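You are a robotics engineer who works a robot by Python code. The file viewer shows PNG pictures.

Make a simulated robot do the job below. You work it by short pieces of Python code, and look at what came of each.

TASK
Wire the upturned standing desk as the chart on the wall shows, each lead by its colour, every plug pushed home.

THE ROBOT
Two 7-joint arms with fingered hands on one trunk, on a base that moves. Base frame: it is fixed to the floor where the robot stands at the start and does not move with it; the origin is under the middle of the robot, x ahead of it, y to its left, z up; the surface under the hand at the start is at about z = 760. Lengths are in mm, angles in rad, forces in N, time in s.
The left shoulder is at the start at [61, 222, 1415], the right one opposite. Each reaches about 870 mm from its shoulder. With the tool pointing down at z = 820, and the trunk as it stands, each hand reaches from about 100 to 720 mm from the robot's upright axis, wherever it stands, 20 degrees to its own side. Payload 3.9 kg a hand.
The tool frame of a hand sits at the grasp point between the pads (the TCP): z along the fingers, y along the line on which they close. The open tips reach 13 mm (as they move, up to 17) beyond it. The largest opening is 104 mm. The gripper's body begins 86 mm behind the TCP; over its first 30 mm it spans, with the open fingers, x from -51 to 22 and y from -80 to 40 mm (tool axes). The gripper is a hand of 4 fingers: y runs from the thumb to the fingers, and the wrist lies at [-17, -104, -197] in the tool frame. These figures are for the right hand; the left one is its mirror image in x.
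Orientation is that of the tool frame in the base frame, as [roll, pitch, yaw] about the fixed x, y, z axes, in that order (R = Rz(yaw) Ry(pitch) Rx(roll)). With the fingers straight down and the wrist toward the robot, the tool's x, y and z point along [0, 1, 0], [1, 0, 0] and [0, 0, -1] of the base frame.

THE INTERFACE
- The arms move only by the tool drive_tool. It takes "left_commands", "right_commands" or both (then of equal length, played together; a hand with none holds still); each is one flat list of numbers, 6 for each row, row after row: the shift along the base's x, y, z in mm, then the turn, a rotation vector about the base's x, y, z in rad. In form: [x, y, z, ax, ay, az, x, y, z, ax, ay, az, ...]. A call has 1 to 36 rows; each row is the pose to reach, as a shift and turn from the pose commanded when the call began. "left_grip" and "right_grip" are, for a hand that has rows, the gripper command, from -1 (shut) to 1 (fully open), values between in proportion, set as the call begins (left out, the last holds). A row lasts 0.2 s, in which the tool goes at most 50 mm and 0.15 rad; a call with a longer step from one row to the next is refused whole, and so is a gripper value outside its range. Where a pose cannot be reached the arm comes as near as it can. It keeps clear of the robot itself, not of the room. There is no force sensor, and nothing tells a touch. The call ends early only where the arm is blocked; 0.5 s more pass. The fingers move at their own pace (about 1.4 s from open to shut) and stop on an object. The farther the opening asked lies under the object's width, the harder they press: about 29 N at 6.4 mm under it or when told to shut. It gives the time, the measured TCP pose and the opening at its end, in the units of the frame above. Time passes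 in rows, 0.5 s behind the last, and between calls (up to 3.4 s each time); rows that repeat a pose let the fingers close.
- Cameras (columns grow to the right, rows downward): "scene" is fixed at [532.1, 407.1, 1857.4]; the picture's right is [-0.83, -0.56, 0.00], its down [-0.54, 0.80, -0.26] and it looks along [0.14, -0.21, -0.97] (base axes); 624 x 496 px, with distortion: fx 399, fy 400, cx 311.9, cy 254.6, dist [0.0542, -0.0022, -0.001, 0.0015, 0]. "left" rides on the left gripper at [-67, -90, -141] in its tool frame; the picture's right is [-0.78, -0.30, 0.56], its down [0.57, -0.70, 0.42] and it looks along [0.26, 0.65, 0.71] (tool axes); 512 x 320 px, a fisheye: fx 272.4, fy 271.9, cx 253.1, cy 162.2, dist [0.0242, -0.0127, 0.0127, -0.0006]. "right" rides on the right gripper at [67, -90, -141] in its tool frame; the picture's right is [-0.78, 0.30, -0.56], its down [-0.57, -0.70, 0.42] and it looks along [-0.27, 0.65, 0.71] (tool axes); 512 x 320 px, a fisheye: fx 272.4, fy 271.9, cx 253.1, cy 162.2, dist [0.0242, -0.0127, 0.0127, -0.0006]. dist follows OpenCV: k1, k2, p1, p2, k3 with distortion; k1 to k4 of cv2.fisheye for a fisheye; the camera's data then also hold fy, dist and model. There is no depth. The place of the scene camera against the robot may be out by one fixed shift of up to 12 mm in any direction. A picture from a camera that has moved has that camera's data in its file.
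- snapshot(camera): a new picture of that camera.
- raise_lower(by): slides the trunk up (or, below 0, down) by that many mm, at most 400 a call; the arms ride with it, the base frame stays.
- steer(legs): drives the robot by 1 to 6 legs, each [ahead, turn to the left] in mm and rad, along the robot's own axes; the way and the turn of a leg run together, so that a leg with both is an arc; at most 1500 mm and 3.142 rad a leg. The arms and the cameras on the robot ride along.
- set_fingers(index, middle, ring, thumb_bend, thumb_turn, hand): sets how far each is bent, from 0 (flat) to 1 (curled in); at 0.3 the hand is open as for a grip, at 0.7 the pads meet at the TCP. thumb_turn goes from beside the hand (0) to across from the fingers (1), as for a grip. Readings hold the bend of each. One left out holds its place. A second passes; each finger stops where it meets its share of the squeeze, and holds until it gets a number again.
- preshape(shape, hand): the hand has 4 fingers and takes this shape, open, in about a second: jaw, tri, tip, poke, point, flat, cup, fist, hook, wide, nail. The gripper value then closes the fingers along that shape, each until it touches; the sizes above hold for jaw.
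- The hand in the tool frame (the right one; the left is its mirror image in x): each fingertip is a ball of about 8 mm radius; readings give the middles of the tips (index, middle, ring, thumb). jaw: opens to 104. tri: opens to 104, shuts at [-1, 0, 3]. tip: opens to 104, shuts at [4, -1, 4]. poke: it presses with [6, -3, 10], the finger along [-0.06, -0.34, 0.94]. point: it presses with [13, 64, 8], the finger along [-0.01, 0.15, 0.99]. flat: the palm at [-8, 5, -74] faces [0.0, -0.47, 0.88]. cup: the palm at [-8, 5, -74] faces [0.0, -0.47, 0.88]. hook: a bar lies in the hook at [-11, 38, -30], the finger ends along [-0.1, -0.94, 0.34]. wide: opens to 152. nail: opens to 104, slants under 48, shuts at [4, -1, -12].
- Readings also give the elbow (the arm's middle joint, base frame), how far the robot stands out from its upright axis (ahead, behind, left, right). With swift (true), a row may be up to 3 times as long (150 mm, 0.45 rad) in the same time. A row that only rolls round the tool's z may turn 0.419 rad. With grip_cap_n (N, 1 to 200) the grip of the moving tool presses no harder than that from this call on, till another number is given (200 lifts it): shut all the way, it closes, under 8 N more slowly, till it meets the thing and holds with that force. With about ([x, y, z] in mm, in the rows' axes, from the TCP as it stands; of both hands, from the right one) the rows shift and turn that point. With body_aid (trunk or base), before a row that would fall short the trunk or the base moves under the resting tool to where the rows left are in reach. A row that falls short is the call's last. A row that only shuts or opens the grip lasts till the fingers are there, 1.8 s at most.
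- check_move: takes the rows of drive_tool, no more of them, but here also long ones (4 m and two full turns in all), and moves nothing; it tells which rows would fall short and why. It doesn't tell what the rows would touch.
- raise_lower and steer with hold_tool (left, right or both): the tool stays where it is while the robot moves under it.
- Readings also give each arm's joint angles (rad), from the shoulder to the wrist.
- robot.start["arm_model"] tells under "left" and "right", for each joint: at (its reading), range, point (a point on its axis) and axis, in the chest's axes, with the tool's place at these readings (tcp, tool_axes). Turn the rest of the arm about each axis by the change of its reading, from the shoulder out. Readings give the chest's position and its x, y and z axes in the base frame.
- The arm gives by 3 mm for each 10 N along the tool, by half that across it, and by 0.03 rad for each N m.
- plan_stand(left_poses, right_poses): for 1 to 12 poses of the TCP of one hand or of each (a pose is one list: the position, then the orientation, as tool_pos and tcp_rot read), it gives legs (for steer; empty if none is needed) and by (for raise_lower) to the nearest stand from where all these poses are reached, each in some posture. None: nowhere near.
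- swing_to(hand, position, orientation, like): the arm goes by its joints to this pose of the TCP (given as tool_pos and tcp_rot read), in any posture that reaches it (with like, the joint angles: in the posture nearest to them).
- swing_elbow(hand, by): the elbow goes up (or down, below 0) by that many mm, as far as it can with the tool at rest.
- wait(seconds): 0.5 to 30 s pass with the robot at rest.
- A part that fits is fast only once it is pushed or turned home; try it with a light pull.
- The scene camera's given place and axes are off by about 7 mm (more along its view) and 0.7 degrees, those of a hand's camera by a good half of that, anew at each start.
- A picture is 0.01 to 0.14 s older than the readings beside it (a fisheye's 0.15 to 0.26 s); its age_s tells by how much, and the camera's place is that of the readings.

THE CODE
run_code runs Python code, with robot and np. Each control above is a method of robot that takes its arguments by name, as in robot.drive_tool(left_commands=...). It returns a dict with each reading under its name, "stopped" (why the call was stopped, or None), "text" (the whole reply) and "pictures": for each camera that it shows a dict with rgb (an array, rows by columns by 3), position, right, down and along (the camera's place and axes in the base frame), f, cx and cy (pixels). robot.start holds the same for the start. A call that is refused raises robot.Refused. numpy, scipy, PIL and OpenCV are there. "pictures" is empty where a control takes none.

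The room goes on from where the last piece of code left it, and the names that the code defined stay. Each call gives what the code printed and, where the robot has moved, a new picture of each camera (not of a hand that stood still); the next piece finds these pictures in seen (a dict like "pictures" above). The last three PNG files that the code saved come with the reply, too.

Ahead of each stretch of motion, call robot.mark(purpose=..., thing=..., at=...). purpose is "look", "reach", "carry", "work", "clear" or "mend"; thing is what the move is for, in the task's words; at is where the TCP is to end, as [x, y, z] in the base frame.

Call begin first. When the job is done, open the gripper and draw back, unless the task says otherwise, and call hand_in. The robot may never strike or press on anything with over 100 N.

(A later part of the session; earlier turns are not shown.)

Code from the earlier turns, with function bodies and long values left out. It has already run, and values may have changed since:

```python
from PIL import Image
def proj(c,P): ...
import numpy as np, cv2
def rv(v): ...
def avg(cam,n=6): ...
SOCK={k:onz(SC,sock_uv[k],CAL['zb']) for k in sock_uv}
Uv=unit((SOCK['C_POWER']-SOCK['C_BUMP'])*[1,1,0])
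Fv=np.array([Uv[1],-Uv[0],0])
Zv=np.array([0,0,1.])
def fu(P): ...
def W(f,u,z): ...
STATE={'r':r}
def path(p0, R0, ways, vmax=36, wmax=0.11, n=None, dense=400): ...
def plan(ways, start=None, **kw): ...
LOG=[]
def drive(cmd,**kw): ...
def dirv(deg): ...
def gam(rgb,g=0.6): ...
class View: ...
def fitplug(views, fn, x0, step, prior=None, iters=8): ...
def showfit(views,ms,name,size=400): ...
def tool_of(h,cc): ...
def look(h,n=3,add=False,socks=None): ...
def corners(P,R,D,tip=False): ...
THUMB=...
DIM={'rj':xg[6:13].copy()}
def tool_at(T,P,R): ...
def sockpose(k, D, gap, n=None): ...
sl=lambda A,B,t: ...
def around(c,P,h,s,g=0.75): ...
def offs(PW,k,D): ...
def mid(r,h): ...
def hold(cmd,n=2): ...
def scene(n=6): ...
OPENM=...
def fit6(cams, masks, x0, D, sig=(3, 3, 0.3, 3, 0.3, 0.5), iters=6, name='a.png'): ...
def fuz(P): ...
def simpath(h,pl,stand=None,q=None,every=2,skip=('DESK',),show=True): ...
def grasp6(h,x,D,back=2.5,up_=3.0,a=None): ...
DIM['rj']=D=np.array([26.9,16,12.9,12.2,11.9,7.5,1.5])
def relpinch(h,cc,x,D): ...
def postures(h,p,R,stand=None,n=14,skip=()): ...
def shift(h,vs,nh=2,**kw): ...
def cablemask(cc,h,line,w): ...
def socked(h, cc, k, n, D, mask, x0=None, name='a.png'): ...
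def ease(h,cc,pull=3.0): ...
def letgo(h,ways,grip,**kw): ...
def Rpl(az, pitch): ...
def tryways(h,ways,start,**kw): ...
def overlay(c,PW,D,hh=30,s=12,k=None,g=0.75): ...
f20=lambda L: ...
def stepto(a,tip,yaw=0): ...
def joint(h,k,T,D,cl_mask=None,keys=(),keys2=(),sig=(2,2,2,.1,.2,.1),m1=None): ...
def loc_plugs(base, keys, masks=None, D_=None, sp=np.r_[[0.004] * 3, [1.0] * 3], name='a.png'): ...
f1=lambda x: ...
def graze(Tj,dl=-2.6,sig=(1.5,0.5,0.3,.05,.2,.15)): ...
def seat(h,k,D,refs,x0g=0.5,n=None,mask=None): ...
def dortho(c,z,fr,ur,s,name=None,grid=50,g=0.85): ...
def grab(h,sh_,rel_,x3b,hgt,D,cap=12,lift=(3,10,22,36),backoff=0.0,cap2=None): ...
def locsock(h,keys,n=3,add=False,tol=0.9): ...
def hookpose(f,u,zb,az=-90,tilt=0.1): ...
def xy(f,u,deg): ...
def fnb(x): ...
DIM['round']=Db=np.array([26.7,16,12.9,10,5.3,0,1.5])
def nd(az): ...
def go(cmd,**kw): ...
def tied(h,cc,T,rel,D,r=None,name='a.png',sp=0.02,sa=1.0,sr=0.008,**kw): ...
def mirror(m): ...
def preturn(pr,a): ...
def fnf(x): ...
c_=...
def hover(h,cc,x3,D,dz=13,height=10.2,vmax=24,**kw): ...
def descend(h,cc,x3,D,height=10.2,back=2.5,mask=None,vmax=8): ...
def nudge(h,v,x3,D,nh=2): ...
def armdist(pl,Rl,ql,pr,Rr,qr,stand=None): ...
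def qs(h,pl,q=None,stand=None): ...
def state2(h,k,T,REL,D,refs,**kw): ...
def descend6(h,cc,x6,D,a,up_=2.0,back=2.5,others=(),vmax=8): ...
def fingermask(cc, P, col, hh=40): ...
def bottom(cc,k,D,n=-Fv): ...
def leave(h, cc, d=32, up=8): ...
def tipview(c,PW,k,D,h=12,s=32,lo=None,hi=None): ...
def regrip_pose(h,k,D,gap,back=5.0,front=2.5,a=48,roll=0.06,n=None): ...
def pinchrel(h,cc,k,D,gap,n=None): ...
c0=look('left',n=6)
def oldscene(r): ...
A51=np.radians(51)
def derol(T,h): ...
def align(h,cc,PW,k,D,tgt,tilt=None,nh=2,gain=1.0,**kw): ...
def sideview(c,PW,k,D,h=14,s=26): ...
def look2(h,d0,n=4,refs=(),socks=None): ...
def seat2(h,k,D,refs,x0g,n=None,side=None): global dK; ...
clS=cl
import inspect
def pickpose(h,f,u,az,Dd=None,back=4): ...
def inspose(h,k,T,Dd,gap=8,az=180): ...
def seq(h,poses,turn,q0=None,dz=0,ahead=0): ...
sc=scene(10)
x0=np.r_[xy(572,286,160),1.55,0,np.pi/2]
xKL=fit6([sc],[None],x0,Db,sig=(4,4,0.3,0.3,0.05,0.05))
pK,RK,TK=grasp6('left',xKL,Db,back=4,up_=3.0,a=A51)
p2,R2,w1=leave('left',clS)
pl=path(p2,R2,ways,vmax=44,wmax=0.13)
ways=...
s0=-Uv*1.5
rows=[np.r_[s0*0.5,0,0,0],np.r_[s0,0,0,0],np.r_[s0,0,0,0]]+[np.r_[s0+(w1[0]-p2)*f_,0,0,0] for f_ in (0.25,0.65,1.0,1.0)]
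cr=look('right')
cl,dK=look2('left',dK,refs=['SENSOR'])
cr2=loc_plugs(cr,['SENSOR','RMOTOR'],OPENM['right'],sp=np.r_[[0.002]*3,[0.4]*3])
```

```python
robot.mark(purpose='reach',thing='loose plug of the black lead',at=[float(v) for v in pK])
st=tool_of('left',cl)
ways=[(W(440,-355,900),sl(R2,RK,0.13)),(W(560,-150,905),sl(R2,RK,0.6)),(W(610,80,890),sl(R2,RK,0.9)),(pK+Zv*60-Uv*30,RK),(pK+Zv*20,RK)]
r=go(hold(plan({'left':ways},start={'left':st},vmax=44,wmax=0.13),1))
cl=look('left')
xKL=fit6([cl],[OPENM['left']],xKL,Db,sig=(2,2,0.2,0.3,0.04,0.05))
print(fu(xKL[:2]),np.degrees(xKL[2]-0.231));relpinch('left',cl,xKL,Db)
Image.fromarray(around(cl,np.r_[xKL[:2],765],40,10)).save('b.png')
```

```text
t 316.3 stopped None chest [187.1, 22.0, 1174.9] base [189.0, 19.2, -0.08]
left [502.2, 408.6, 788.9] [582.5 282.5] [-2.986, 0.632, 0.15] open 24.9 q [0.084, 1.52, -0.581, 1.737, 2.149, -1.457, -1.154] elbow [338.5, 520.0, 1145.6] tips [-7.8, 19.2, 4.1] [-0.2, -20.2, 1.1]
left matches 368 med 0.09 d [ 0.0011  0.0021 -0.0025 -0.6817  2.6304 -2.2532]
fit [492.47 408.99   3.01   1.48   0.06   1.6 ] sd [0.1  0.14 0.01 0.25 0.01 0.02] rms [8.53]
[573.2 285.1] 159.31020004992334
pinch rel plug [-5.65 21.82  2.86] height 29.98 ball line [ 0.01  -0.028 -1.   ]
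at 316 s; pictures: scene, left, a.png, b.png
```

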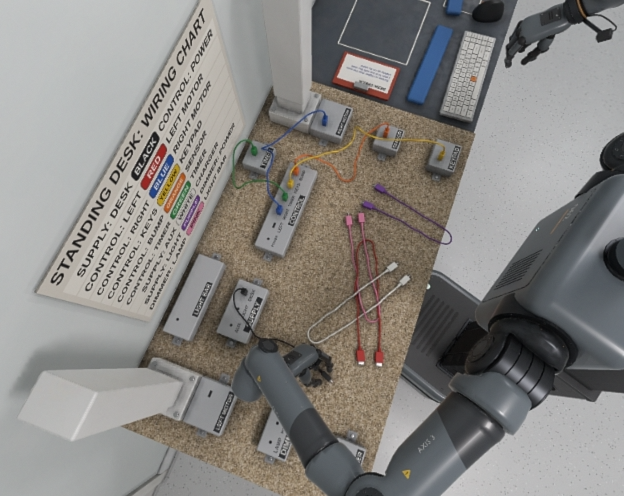

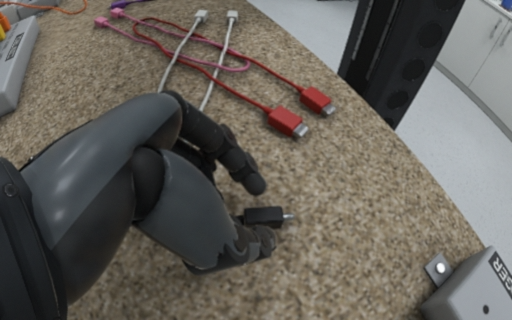

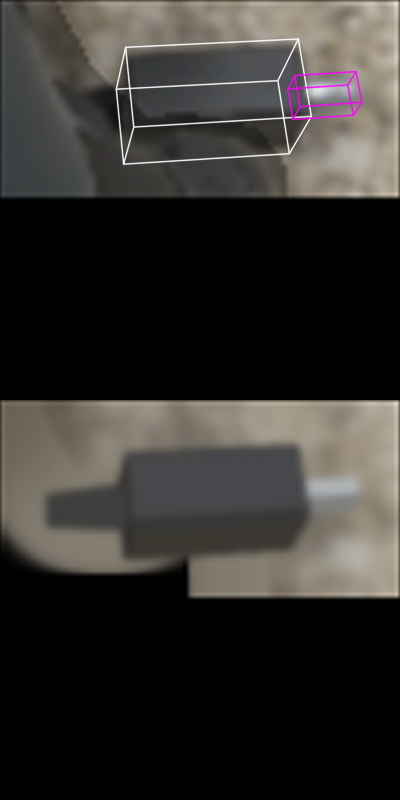

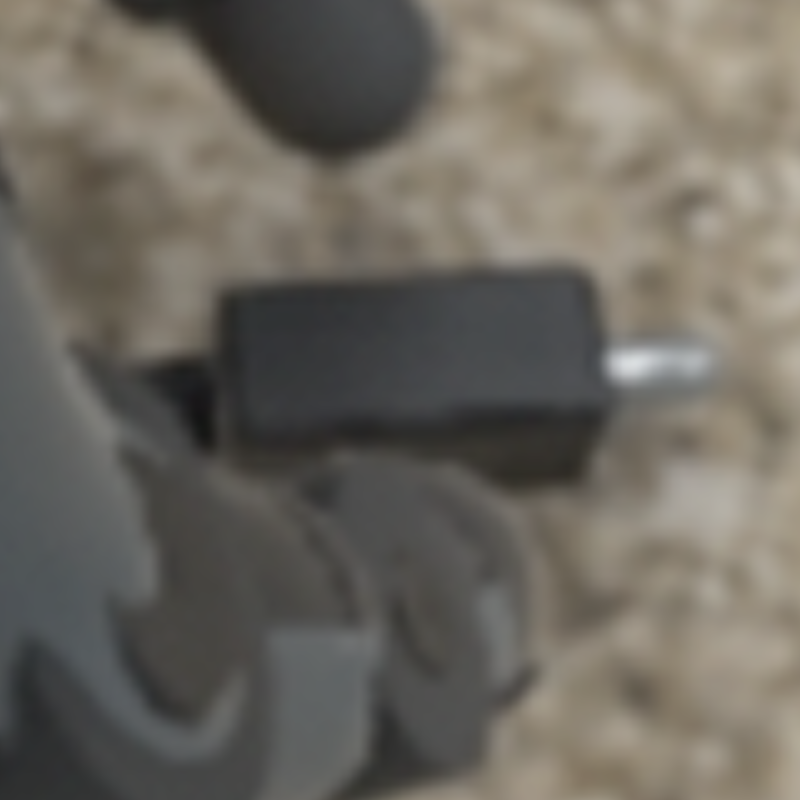

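```python
xk=xKL.copy();xk[4]=0.02;xk[5]=np.pi/2
cl,xKL,TK,sh_,rel_=descend6('left',cl,xk,Db,A51,up_=1.8,back=4,others=())
print(sh_,rel_)
```

```text
t 318.2 stopped None chest [187.1, 22.0, 1174.9] base [189.0, 19.2, -0.08]
left [503.1, 405.3, 769.7] [582.7 279.1] [-2.986, 0.64, 0.156] open 21.9 q [0.096, 1.463, -0.604, 1.7, 2.108, -1.454, -1.152] elbow [339.5, 516.5, 1130.2] tips [-7.8, 11.3, 2.2] [-0.8, -15.0, 2.2]
left matches 334 med 0.09 d [-0.0001  0.0017 -0.001   0.6798  1.4417 -1.8543]
fit [492.42 408.98   3.03   1.23   0.12   1.56] sd [0.11 0.13 0.01 0.24 0.01 0.01] rms [6.62]
pinch rel plug [-5.13  3.27 -0.52] height 11.52 ball line [ 0.022  0.013 -1.   ]
[0.05912257 0.43941639 0.00087371] [-5.12643053  3.26720896 -0.51690292]
at 318 s; pictures: scene, left, a.png, b.png
```

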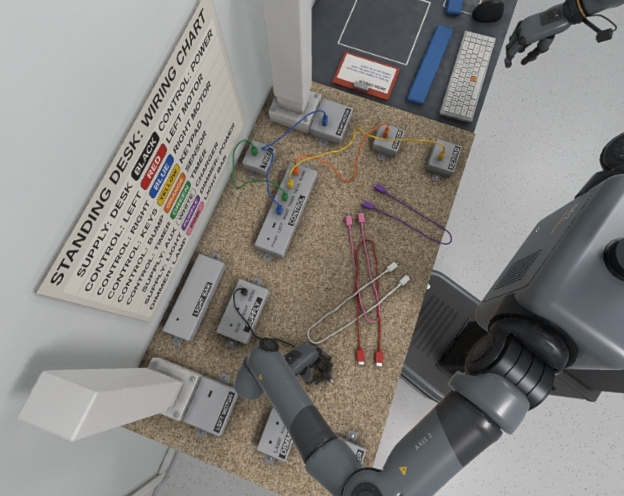

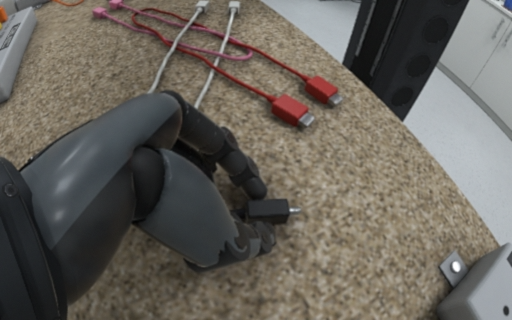

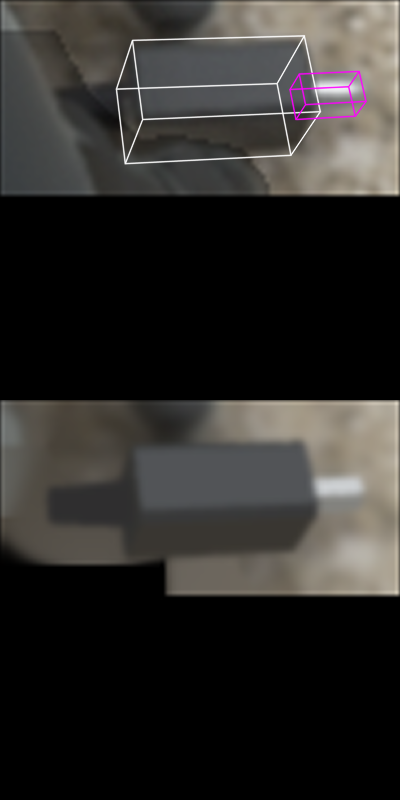

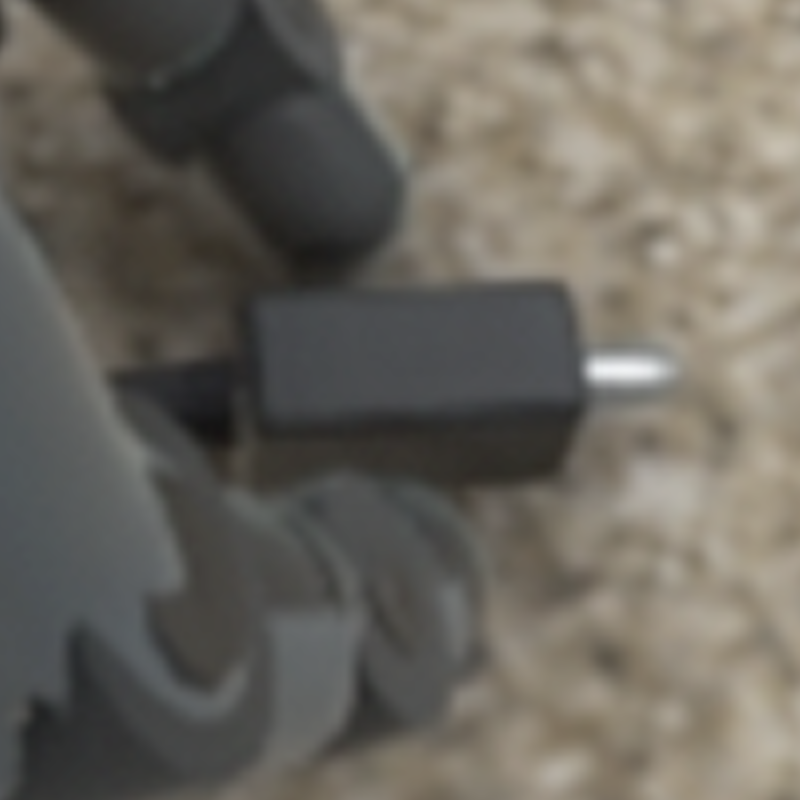

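```python
for r_ in LOG[-3:]: print(r_['time'],r_['left_opening'],r_['left_bend'],r_['left_fingertips'],r_['stopped'])
s_=robot.snapshot(camera='left');print({k:v for k,v in s_.items() if k not in('pictures','text') and 'right' not in k});print(s_['text'][:600])
p,R=tool_of('left',cl);im=around(cl,np.r_[xKL[:2],765],50,8);u,v=proj(cl,np.r_[xKL[:2],765])
for r_,col in ((LOG[-1],(255,0,0)),(LOG[-2],(0,255,0))):
    for t in r_['left_fingertips']:
        q=(proj(cl,p+R@np.array(t))-[u-50,v-50])*8;cv2.circle(im,tuple(q.astype(int)),int(8*8*272/np.linalg.norm(p+R@np.array(t)-cl['position'])),col,1)
Image.fromarray(im).save('a.png')
```

```text
311.6 24.9 [0.62, 0.93, 0.95, 0.6, 1.0] [[-7.8, 19.2, 4.1], [10.5, -2.6, -45.9], [30.5, -6.3, -54.1], [-0.2, -20.2, 1.1]] None
316.3 24.9 [0.62, 0.93, 0.95, 0.6, 1.0] [[-7.8, 19.2, 4.1], [10.5, -2.6, -45.9], [30.5, -6.3, -54.1], [-0.2, -20.2, 1.1]] None
318.2 21.9 [0.7, 0.94, 0.97, 0.62, 1.0] [[-7.8, 11.3, 2.2], [11.3, -3.0, -47.9], [30.5, -7.7, -56.3], [-0.8, -15.0, 2.2]] None
{'stopped': None, 'taken': ''}
taken
at 318 s; pictures: a.png
```

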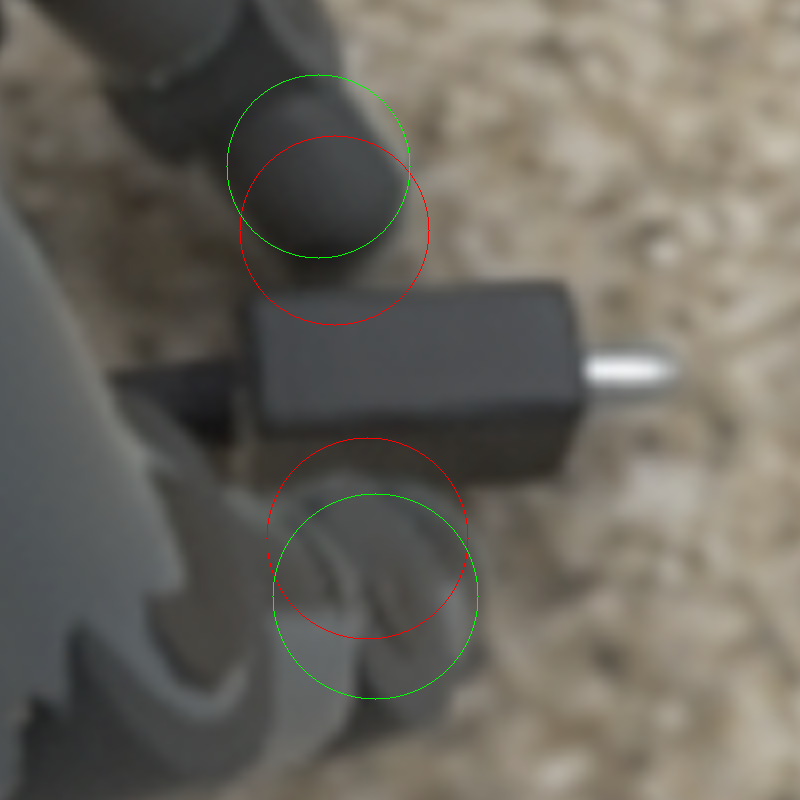

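```python
c_=LOG[-1]['pictures']['left'];c0=LOG[-2]['pictures']['left'];c1=avg('left',3)
cut=lambda c:cv2.resize(gam(c['rgb'],0.6)[130:280,170:320],None,fx=4,fy=4,interpolation=cv2.INTER_CUBIC)
Image.fromarray(np.hstack([cut(c0),cut(c_),cut(c1)])).save('a.png')
print(LOG[-1]['text'][:900])
# earlier descents for comparison
k=0
for i in range(1,len(LOG)):
    for h in ('left','right'):
        a,b=LOG[i-1],LOG[i]
        if h+'_opening' in a and 18<a[h+'_opening']<30 and 15<b[h+'_opening']<30 and abs(a[h+'_fingertips'][0][1]-b[h+'_fingertips'][0][1])>1.0: print(i,b['time'],h,a[h+'_opening'],b[h+'_opening'],a[h+'_fingertips'][0],b[h+'_fingertips'][0],a[h+'_fingertips'][3],b[h+'_fingertips'][3])
```

```text
Traceback (most recent call last):
  File "code253", line 1, in <module>
    c_=LOG[-1]['pictures']['left'];c0=LOG[-2]['pictures']['left'];c1=avg('left',3)
       ~~~~~~~~~~~~~~~~~~~^^^^^^^^
KeyError: 'left'
at 318 s; pictures: none, as the robot has not moved
```

```python
c1=avg('left',3)
cut=lambda c:cv2.resize(gam(c['rgb'],0.6)[130:280,170:320],None,fx=4,fy=4,interpolation=cv2.INTER_CUBIC)
Image.fromarray(np.hstack([cut(cl),cut(c1)])).save('a.png')
print(LOG[-1]['text'][:900])
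for i in range(1,len(LOG)):
    for h in ('left','right'):
        a,b=LOG[i-1],LOG[i]
        if h+'_opening' in a and 18<a[h+'_opening']<30 and 15<b[h+'_opening']<30 and abs(a[h+'_fingertips'][0][1]-b[h+'_fingertips'][0][1])>1.0: print(i,b['time'],h,a[h+'_opening'],b[h+'_opening'],a[h+'_fingertips'][0],b[h+'_fingertips'][0],a[h+'_fingertips'][3],b[h+'_fingertips'][3])
```

```text
time: 318.2
left_tool_pos: [503.1, 405.3, 769.7]
left_tcp_rot: [-2.986, 0.64, 0.156]
left_opening: 21.9
left_shape: tip
left_bend: [0.7, 0.94, 0.97, 0.62, 1.0]
left_fingertips: [[-7.8, 11.3, 2.2], [11.3, -3.0, -47.9], [30.5, -7.7, -56.3], [-0.8, -15.0, 2.2]]
left_joint angles: [0.096, 1.463, -0.604, 1.7, 2.108, -1.454, -1.152]
left_elbow: [339.5, 516.5, 1130.2]
right_tool_pos: [526.1, -537.5, 937.6]
right_tcp_rot: [3.123, 0.01, 2.151]
right_opening: 26.2
right_shape: tip
right_bend: [0.61, 0.93, 0.95, 0.6, 1.0]
right_fingertips: [[7.9, 19.8, 3.8], [-11.1, -3.9, -45.9], [-29.8, -7.2, -53.9], [0.0, -22.1, 2.4]]
right_joint angles: [0.798, 2.203, -1.304, 1.852, 2.758, -0.77, -1.339]
right_elbow: [188.2, -454.6, 1315.5]
left joints allow a turn about the tool's z of: [2.094, -3.665]
trunk travel left (down, up): [-628.0, 312.0]
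robot x, y, heading: [189.0, 19.2, -0.08]
stands out: [452.0, 23
3 19.9 right 24.3 16.6 [7.9, 18.6, 3.7] [8.1, 11.9, 2.2] [1.1, -20.2, 2.8] [1.6, -14.2, 1.8]
33 86.8 right 18.9 22.0 [8.3, 15.8, 4.6] [8.0, 17.6, 4.8] [0.1, -19.6, 2.3] [-0.7, -21.4, 2.9]
60 153.0 left 22.2 22.6 [-7.9, 17.8, 3.7] [-8.3, 16.3, 3.9] [0.3, -20.1, 3.2] [0.3, -20.1, 3.2]
61 155.4 left 22.6 23.9 [-8.3, 16.3, 3.9] [-8.5, 17.9, 3.5] [0.3, -20.1, 3.2] [0.3, -20.1, 3.2]
90 215.9 right 27.4 26.5 [9.6, 20.5, 4.3] [8.5, 16.5, 2.9] [-0.4, -21.3, 3.5] [1.3, -18.5, 2.1]
91 216.6 right 26.5 26.2 [8.5, 16.5, 2.9] [8.7, 18.7, 3.9] [1.3, -18.5, 2.1] [0.2, -21.9, 3.7]
142 318.2 left 24.9 21.9 [-7.8, 19.2, 4.1] [-7.8, 11.3, 2.2] [-0.2, -20.2, 1.1] [-0.8, -15.0, 2.2]
at 318 s; pictures: a.png
```

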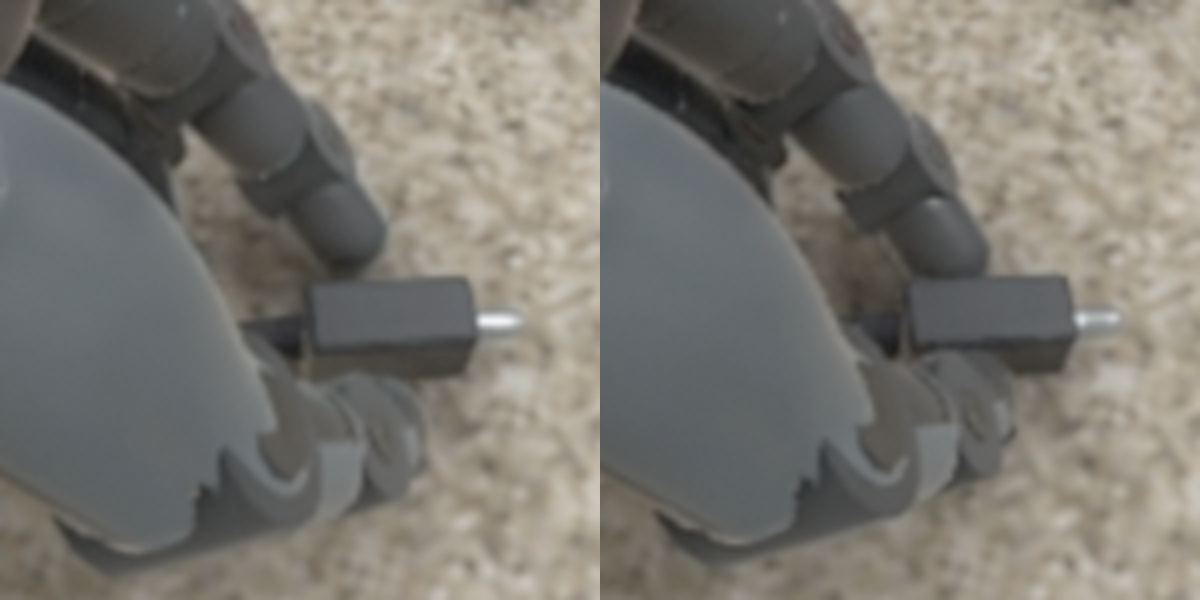

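```python
robot.mark(purpose='carry',thing='black plug to CONTROL: POWER',at=[float(v) for v in SOCK['C_POWER']+Zv*20])
ax=dirv(np.degrees(xKL[2]));s_=sh_-Zv*1.2+ax*0.6
rows=[np.r_[s_,0,0,0]]*3+[np.r_[s_+Zv*z-ax*10*min(1,z/30),0,0,0] for z in (3,10,22,36)];rows+=[rows[-1]]*2
r=drive({'left_commands':[float(v) for q in rows for v in q]},left_grip=-1,grip_cap_n=15)
cl=look('left');RELK=np.array([4.3,-2.2,0.5])
print(np.round(TK[1].T@(TK[0]-mid(r,'left')),2))
TK,PW=tied('left',cl,TK,RELK,Db,sp=0.1,sa=1.5);print(np.round(fuz(PW[1].T),3))
Image.fromarray(overlay(cl,PW,Db)).save('b.png')
```

```text
t 320.5 stopped None chest [187.2, 22.1, 1174.9] base [189.0, 19.2, -0.08]
left [509.7, 403.9, 803.5] [588.8 276.2] [-2.988, 0.64, 0.155] open 7.7 q [0.098, 1.529, -0.557, 1.742, 2.171, -1.485, -1.124] elbow [340.7, 521.1, 1151.8] tips [-7.6, 9.8, 3.7] [2.2, -13.7, 2.9]
left matches 385 med 0.08 d [-0.0006  0.0015 -0.0013  0.0293  2.094  -1.4705]
[ 5.75 -2.69 -1.29]
in hand change [-0.754 -0.086  0.574  0.004 -0.056 -0.021] sd [0.117 0.185 0.129 0.008 0.01  0.017] rms [12.4]
rel [ 3.65 -2.21  0.88]
[[-0.913  0.383 -0.144]
 [-0.09   0.154  0.984]
 [ 0.399  0.911 -0.106]]
at 321 s; pictures: scene, left, a.png, b.png
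```

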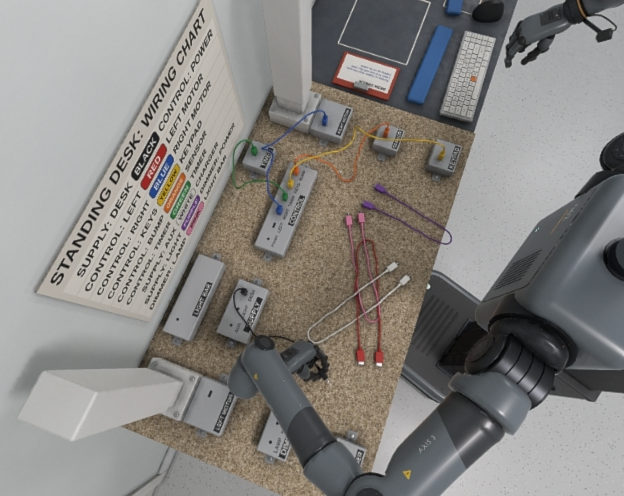

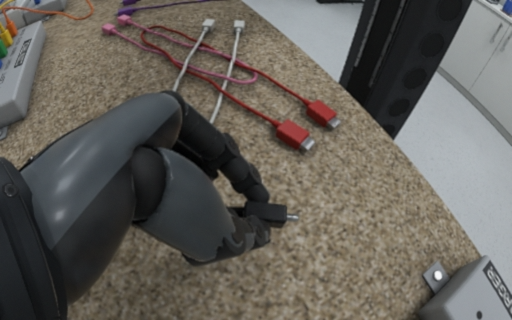

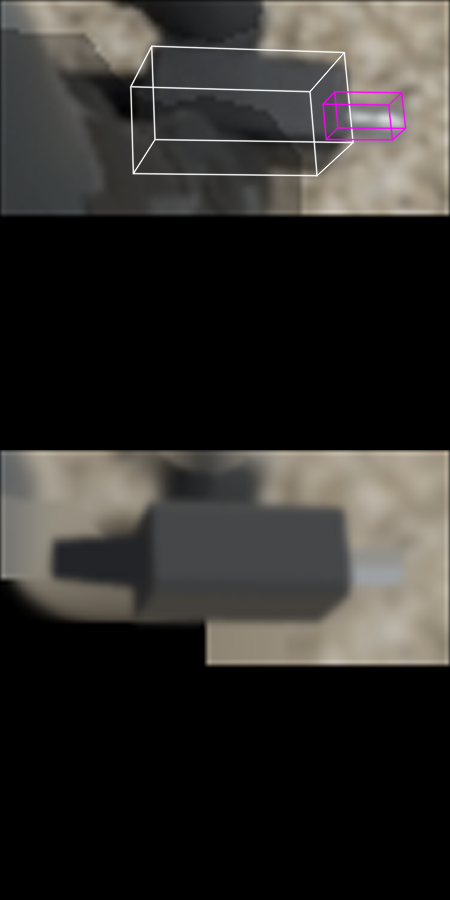

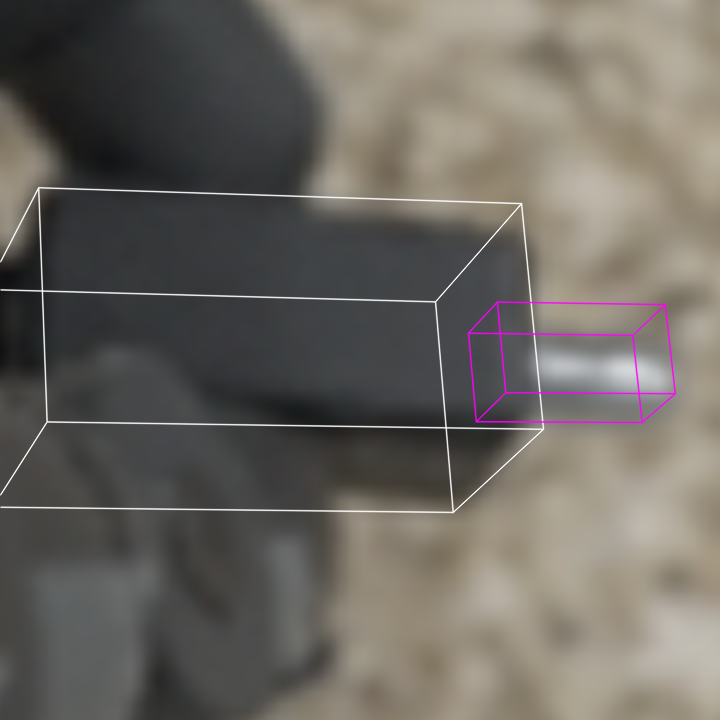

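```python
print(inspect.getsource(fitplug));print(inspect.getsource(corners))
cl=look('left',6)
for i in range(2): TK,PW=tied('left',cl,TK,RELK,Db,sp=0.1,sa=1.5,sr=0.03)
print(np.round(fuz(PW[1].T),3))
Image.fromarray(overlay(cl,PW,Db,g=0.5)).save('b.png')
```

```text
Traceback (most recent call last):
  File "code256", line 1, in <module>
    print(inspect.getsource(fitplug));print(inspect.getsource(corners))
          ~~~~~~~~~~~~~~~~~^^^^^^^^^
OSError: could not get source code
at 321 s; pictures: none, as the robot has not moved
```

```python
cl=look('left',6)
for i in range(2): TK,PW=tied('left',cl,TK,RELK,Db,sp=0.1,sa=1.5,sr=0.03)
print(np.round(fuz(PW[1].T),3))
P0,R0=PW
def f1(x):
    Dd=Db.copy();Dd[0]+=x[6];Dd[1]+=x[7];Dd[2]+=x[8];Dd[3]+=x[9];Dd[4]+=x[10];return (P0+R0@x[:3],R0@rv(x[3:6]),Dd)
v=[View(cl,P0,R0,Db,mask=THUMB['left'],ss=3,pad=8)]
x,sd=fitplug(v,lambda x:[f1(x)],np.zeros(11),[.3,.3,.3,.03,.02,.02,.4,.4,.4,.4,.3],prior=lambda x:x/np.array([1.5,0.4,0.4,0.05,0.1,0.1,2,2,2,2,1]),iters=7)
print(np.round(x,2),np.round(sd,2),v[0].rms);showfit(v,[f1(x)],'a.png',450)
Image.fromarray(np.hstack([overlay(cl,PW,Db,g=0.5),overlay(cl,f1(x)[:2],f1(x)[2],g=0.5)])).save('b.png')
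```

```text
left matches 387 med 0.08 d [-0.0006  0.0015 -0.0013  0.0351  2.0967 -1.4688]
in hand change [-0.553 -0.146  0.002  0.043 -0.071  0.026] sd [0.105 0.176 0.109 0.017 0.008 0.017] rms [11.0]
rel [ 3.72 -2.42  0.34]
in hand change [-0.675 -0.091 -0.225  0.032 -0.026 -0.012] sd [0.094 0.178 0.103 0.017 0.008 0.015] rms [9.9]
rel [ 3.66 -2.24  0.25]
[[-0.87   0.471 -0.141]
 [-0.065  0.175  0.982]
 [ 0.488  0.864 -0.122]]
[ 0.27  0.09 -0.25 -0.01 -0.01  0.   -0.45 -0.96 -0.46  0.14 -0.92] [0.11 0.3  0.13 0.03 0.01 0.02 0.17 0.68 0.21 0.28 0.18] 8.805492270097382
at 321 s; pictures: a.png, b.png
```

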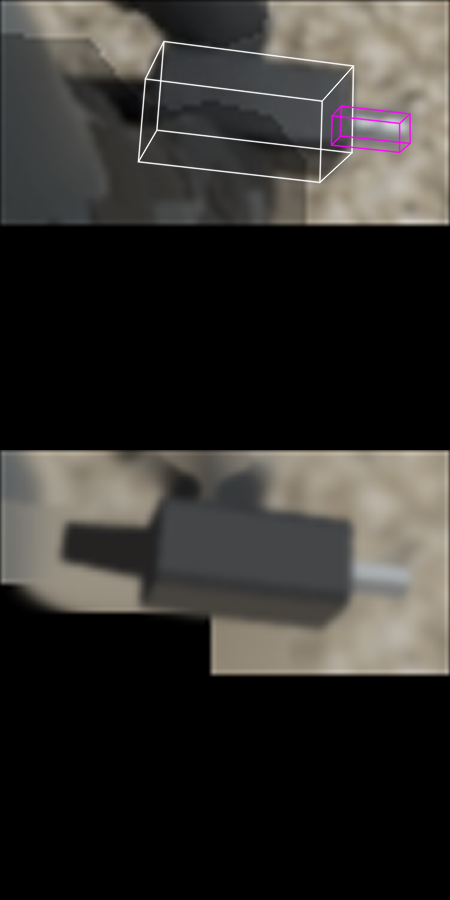

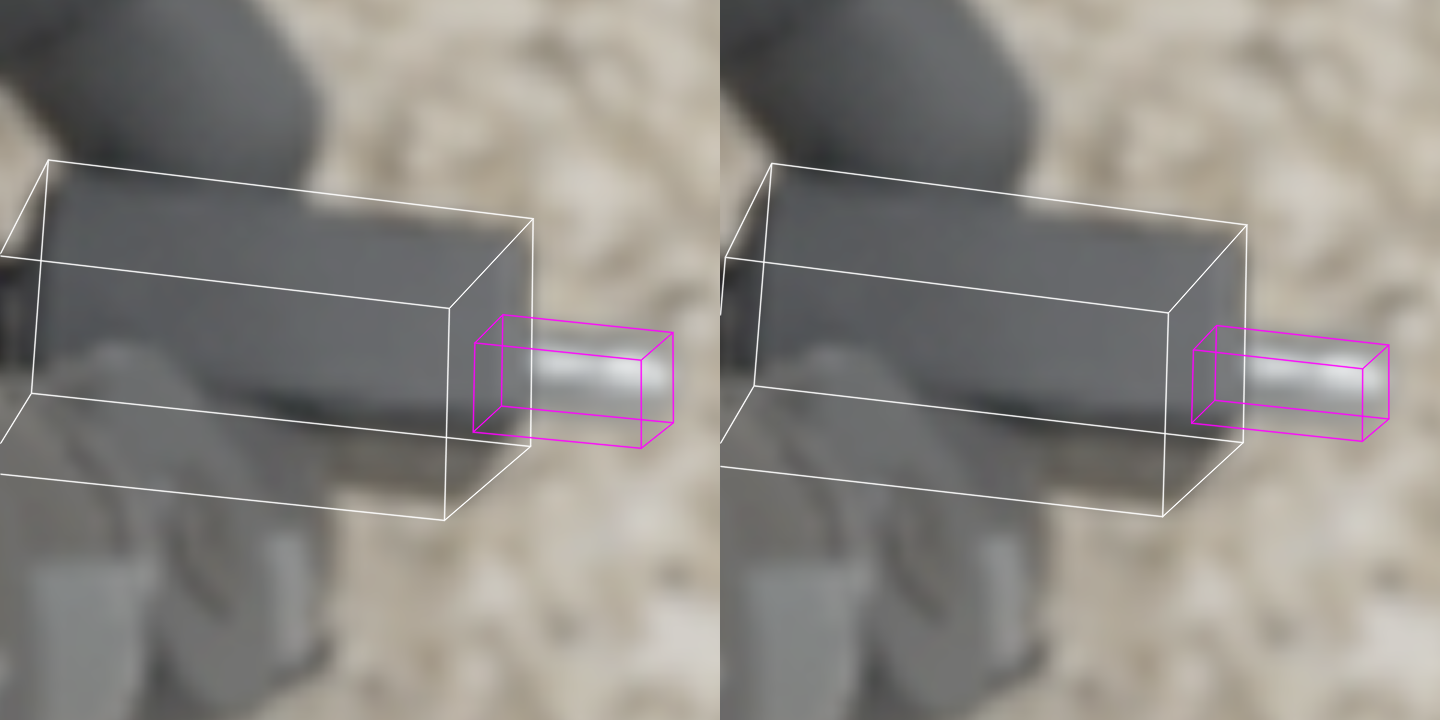

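```python
Db=np.array([26.3,15.3,12.5,10.1,4.8,0,1.5]);DIM['round']=Db
st=tool_of('left',cl)
def sidepose(k,Dd,gap,az=180,sgn=1):
    m=nd(az)*sgn;return sockpose(k,Dd,gap,np.cross(-Zv,m))
pg,Rg=tool_at(TK,*sidepose('C_POWER',Db,9,az=186))
print(np.round(fuz(pg)),np.round(fuz(Rg.T),2))
R0_=st[1]
ways=[(W(660,240,900),sl(R0_,Rg,0.25)),(W(800,120,965),sl(R0_,Rg,0.7)),(W(905,30,930),sl(R0_,Rg,0.97)),(pg+W(18,3,40),Rg),(pg,Rg)]
print(tryways('left',ways,st,vmax=40,wmax=0.12));simpath('left',path(*st,ways,vmax=40,wmax=0.12),every=2)
```

```text
[846.   3. 836.] [[ 0.6   0.48  0.64]
 [ 0.38 -0.88  0.3 ]
 [ 0.7   0.06 -0.71]]
(19, 'every row is in reach')
0 [599. 275. 819.] [ 0.07  1.58 -0.51  1.77  2.2  -1.45 -1.12] e 0 elb [ 446.  432. 1164.] {}
2 [637. 254. 878.] [-0.02  1.8  -0.34  1.89  2.37 -1.25 -1.14] e 0 elb [ 438.  430. 1231.] {}
4 [681. 225. 915.] [-0.03  1.98 -0.29  1.96  2.52 -1.   -1.18] e 0 elb [ 434.  415. 1283.] {}
6 [725. 188. 944.] [ 0.06  2.05 -0.31  2.05  2.5  -0.75 -1.11] e 0 elb [ 430.  407. 1302.] {}
8 [772. 145. 962.] [ 0.02  1.98 -0.2   2.15  2.13 -0.51 -0.78] e 0 elb [ 435.  414. 1284.] {}
10 [827. 100. 963.] [ 0.18  1.6  -0.36  2.16  1.24 -0.54 -0.24] e 0 elb [ 458.  427. 1179.] {}
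12 [889.  55. 946.] [ 0.34  1.23 -0.52  1.99  0.71 -0.6  -0.08] e 0 elb [ 492.  389. 1084.] {}
14 [887.  15. 906.] [ 0.24  0.92 -0.52  1.92  0.18 -0.59  0.05] e 0 elb [ 475.  347. 1000.] {}
16 [851.   3. 850.] [ 0.09  0.75 -0.52  1.89 -0.08 -0.53  0.09] e 0 elb [431. 329. 957.] {}
17 [846.   3. 836.] [ 0.07  0.72 -0.52  1.87 -0.12 -0.5   0.09] e 0 elb [422. 325. 950.] {'CONTROL': ('th1', 25)}
at 321 s; pictures: scene
```

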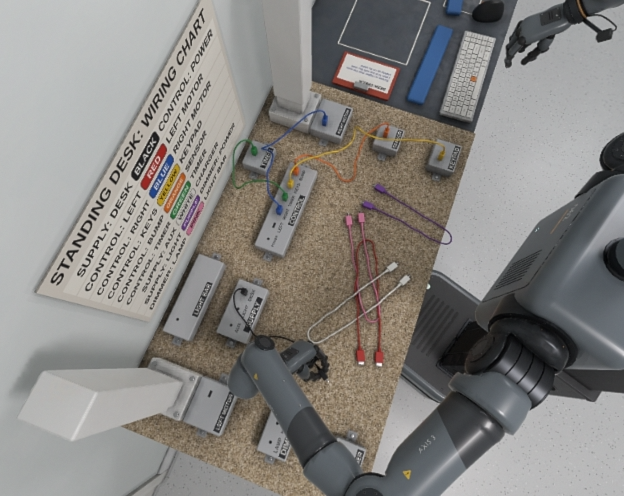

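```python
r=go(hold(plan({'left':ways},start={'left':st},vmax=40,wmax=0.12),2));STATE['cmd']=(pg,Rg)
cl,TK,PW=state2('left','C_POWER',TK,np.array([3.7,-2.2,0.3]),Db,['C_RIGHT','C_TIMER'],sp=0.1,sr=0.02)
Image.fromarray(tipview(cl,PW,'C_POWER',Db,h=20,s=16)).save('a.png')
```

```text
t 324.6 stopped None chest [187.4, 21.0, 1174.2] base [189.0, 19.2, -0.08]
left [823.1, 195.5, 836.4] [846.    1.4] [2.736, -0.695, 0.904] open 5.1 q [0.061, 0.709, -0.513, 1.874, -0.115, -0.51, 0.068] elbow [334.4, 411.9, 946.1] tips [-6.5, 9.6, 4.2] [-0.1, -14.1, 3.2]
left matches 98 med 0.11 d [-0.0001  0.0049 -0.0011  0.0054  0.8702  0.2887]
C_RIGHT [-0.09 -0.04] 11.0
C_TIMER [0.1  0.07] 8.2
[ 0.     -0.     -0.0003  0.0182  0.0164 -0.028 ]
lag (tool - command) [ 0.23 -1.2  -0.27] [-0.002  0.002 -0.   ]
in hand change [ 0.875  0.192 -0.573 -0.017  0.116  0.1  ] sd [0.062 0.15  0.099 0.013 0.007 0.011] rms [6.5]
rel [ 4.35 -2.45  0.21]
TIP [-1.83 -4.71  7.33] [-0.071 -0.138  0.96 ]
at 325 s; pictures: scene, left, b.png, a.png
```

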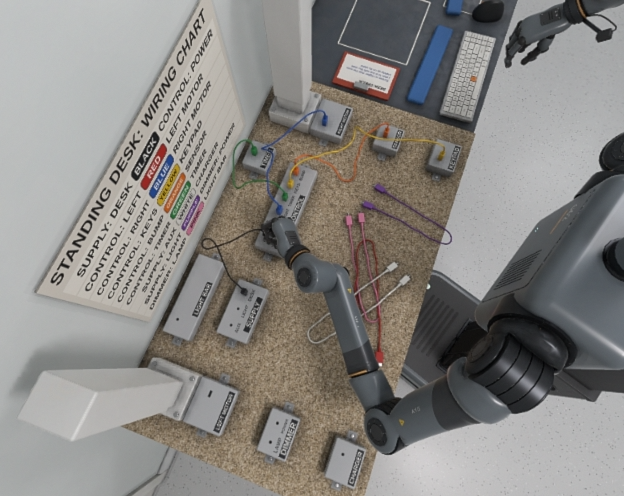

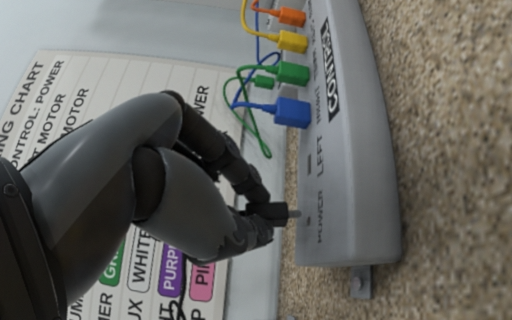

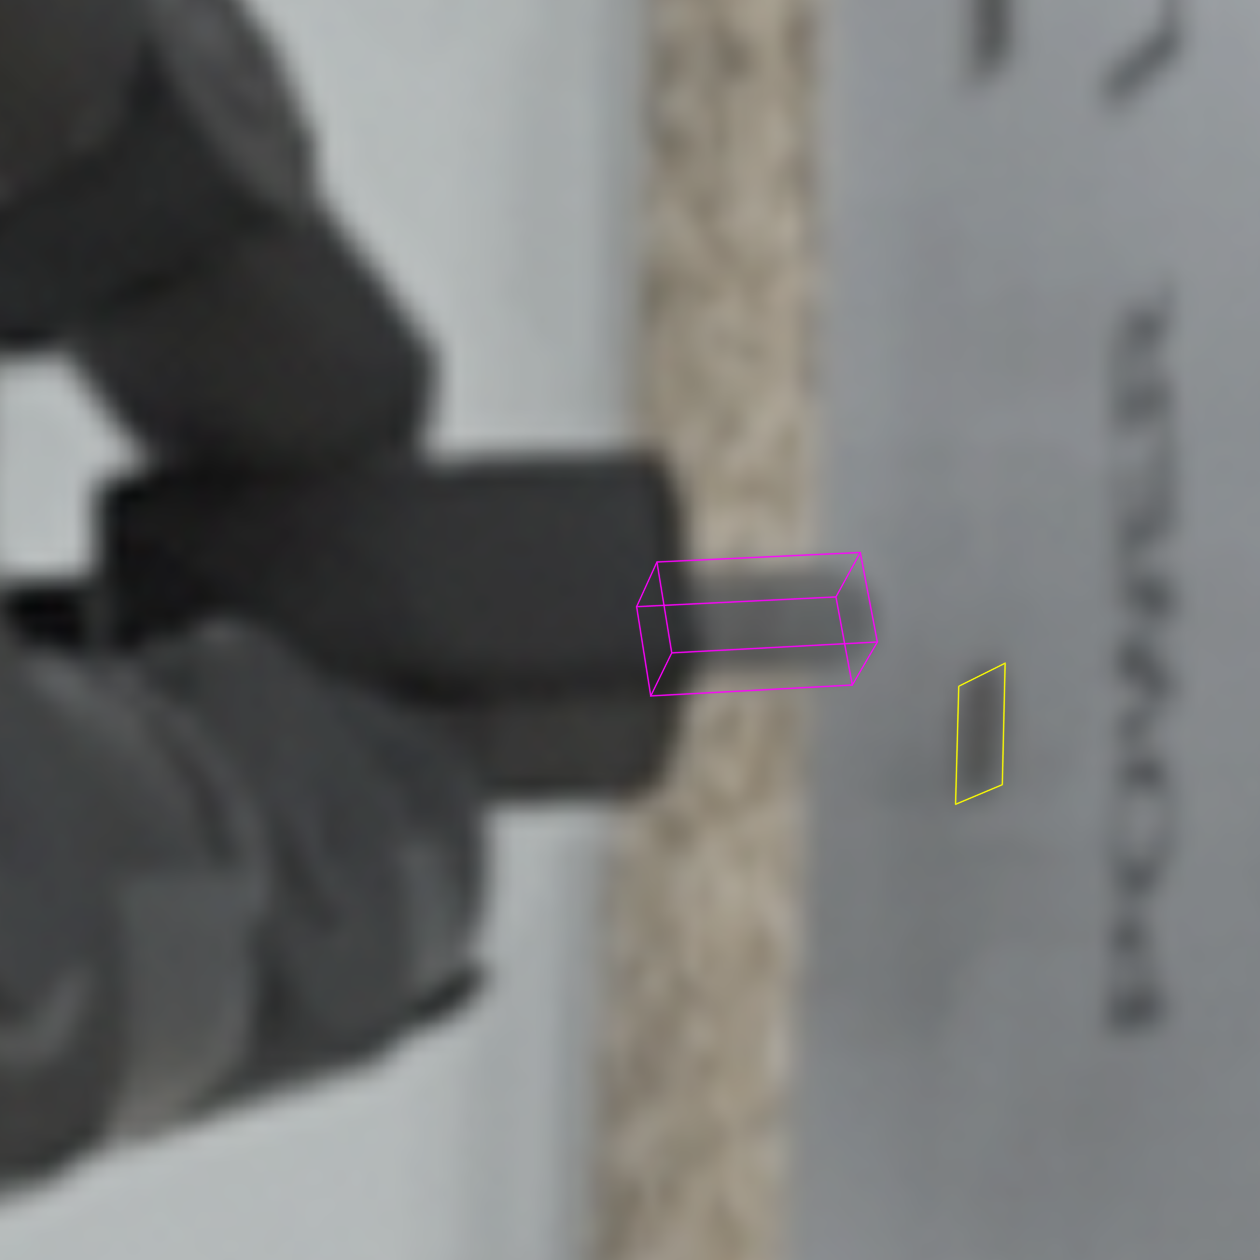

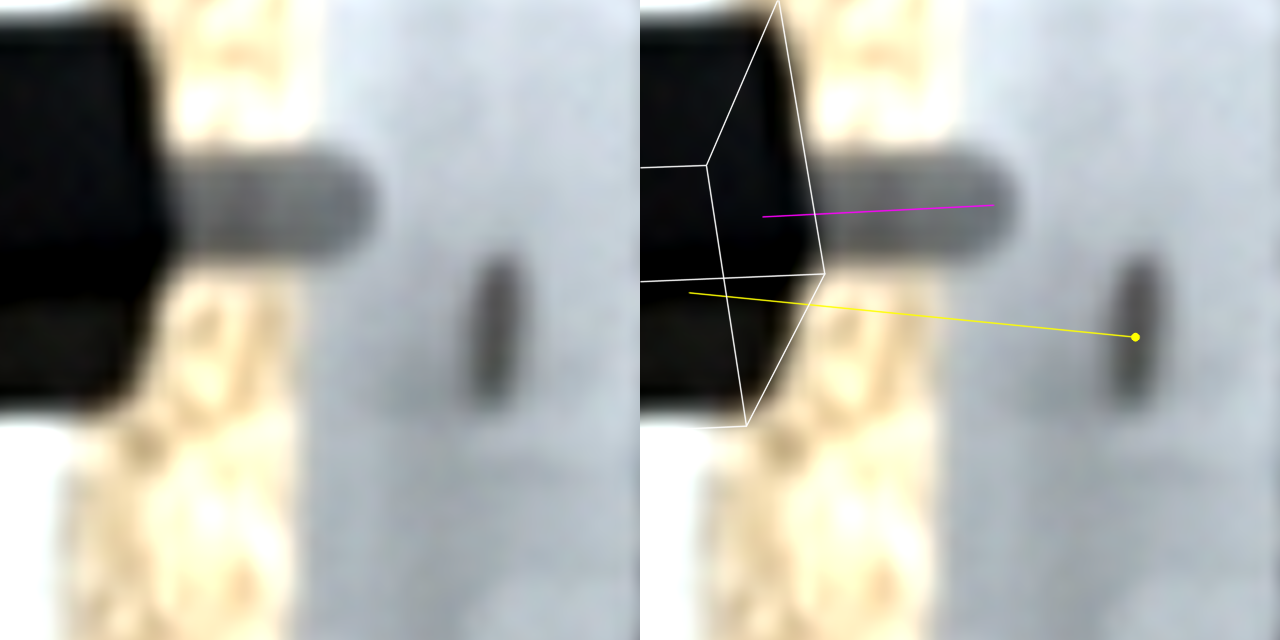

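```python
RELK=np.array([4.3,-2.2,0.3])
for i in range(2): TK,PW=tied('left',cl,TK,RELK,Db,sp=0.1,sa=1.5,sr=0.03);print('TIP',*offs(PW,'C_POWER',Db))
sc=scene(10);Image.fromarray(tipview(sc,PW,'C_POWER',Db,h=14,s=24,lo=20,hi=190)).save('b.png')
```

```text
in hand change [ 0.02   0.214  0.073 -0.024 -0.007  0.014] sd [0.059 0.149 0.093 0.014 0.007 0.011] rms [6.7]
rel [ 4.29 -2.05  0.29]
TIP [-2.66 -4.61  7.42] [-0.087 -0.134  0.96 ]
in hand change [ 0.014  0.15   0.046 -0.025 -0.002  0.007] sd [0.059 0.15  0.092 0.014 0.008 0.011] rms [6.7]
rel [ 4.3  -2.09  0.28]
TIP [-2.83 -4.6   7.41] [-0.094 -0.134  0.96 ]
at 325 s; pictures: a.png, b.png
```

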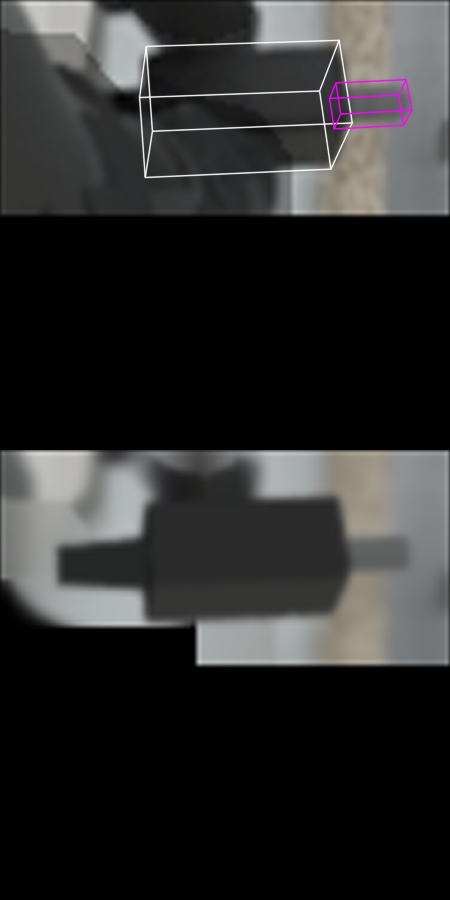

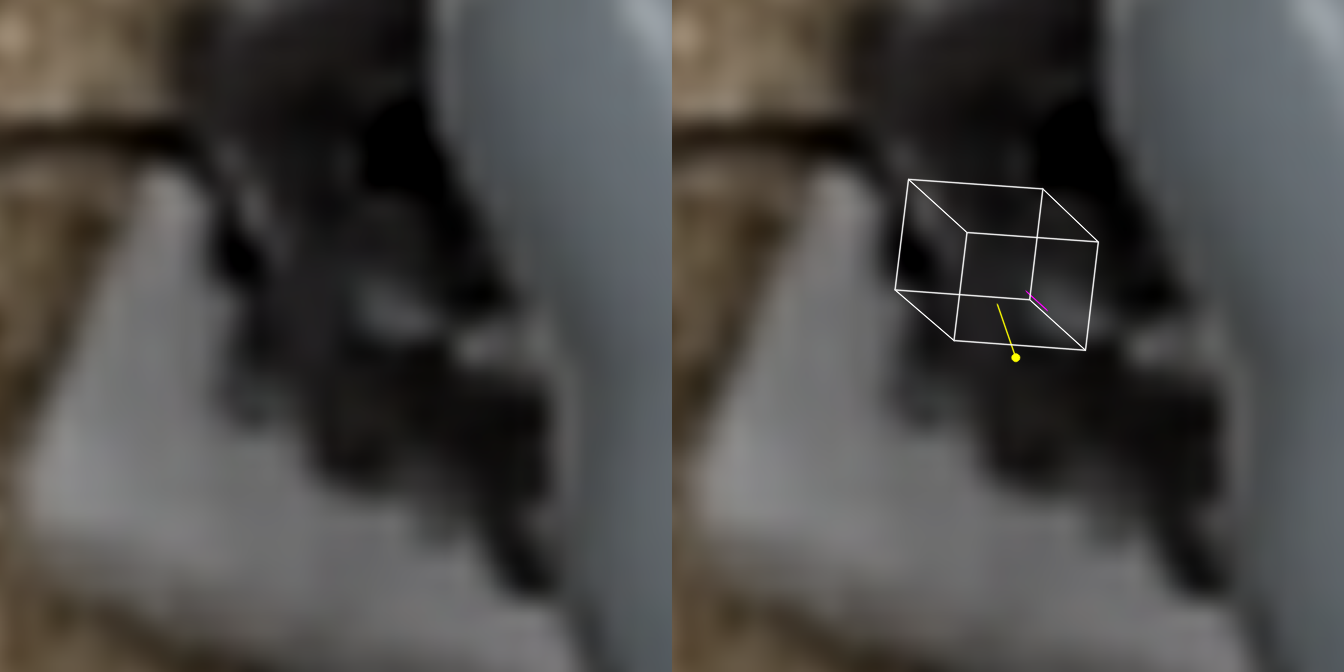

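```python
robot.mark(purpose='work',thing='black plug into CONTROL: POWER',at=[float(v) for v in SOCK['C_POWER']+Zv*18])
r=align('left',cl,PW,'C_POWER',Db,(-0.3,0.3,2.5),tilt=(-0.085,-0.13,0))
cl,TK,PW=state2('left','C_POWER',TK,RELK,Db,['C_RIGHT','C_TIMER'],sp=0.1,sr=0.02)
Image.fromarray(tipview(cl,PW,'C_POWER',Db,h=20,s=16)).save('b.png')
```

```text
move [-0.24  0.67 -4.93] turn [ 0.128 -0.084  0.   ]
t 326.0 stopped None chest [187.5, 21.1, 1174.2] base [189.0, 19.2, -0.08]
left [821.4, 195.7, 830.8] [844.4   2. ] [2.811, -0.838, 0.851] open 6.4 q [0.056, 0.665, -0.534, 1.845, -0.267, -0.539, 0.021] elbow [334.0, 401.0, 938.7] tips [-6.5, 9.6, 4.2] [2.0, -14.1, 3.1]
left matches 78 med 0.13 d [0.0003 0.0048 0.0002 0.3218 1.4771 1.0533]
C_RIGHT [-0.07 -0.4 ] 13.4
C_TIMER [ 0.29 -0.2 ] 8.4
[-0.0006 -0.0003 -0.0006 -0.0023  0.1617 -0.0238]
lag (tool - command) [ 0.58 -0.47 -1.14] [-0.     0.003 -0.001]
in hand change [-0.084  0.205 -0.12   0.008 -0.05  -0.035] sd [0.069 0.163 0.093 0.012 0.008 0.015] rms [7.5]
rel [ 4.29 -1.84 -0.02]
TIP [1.14 2.53 2.57] [0.015 0.052 0.983]
at 326 s; pictures: scene, left, b.png
```

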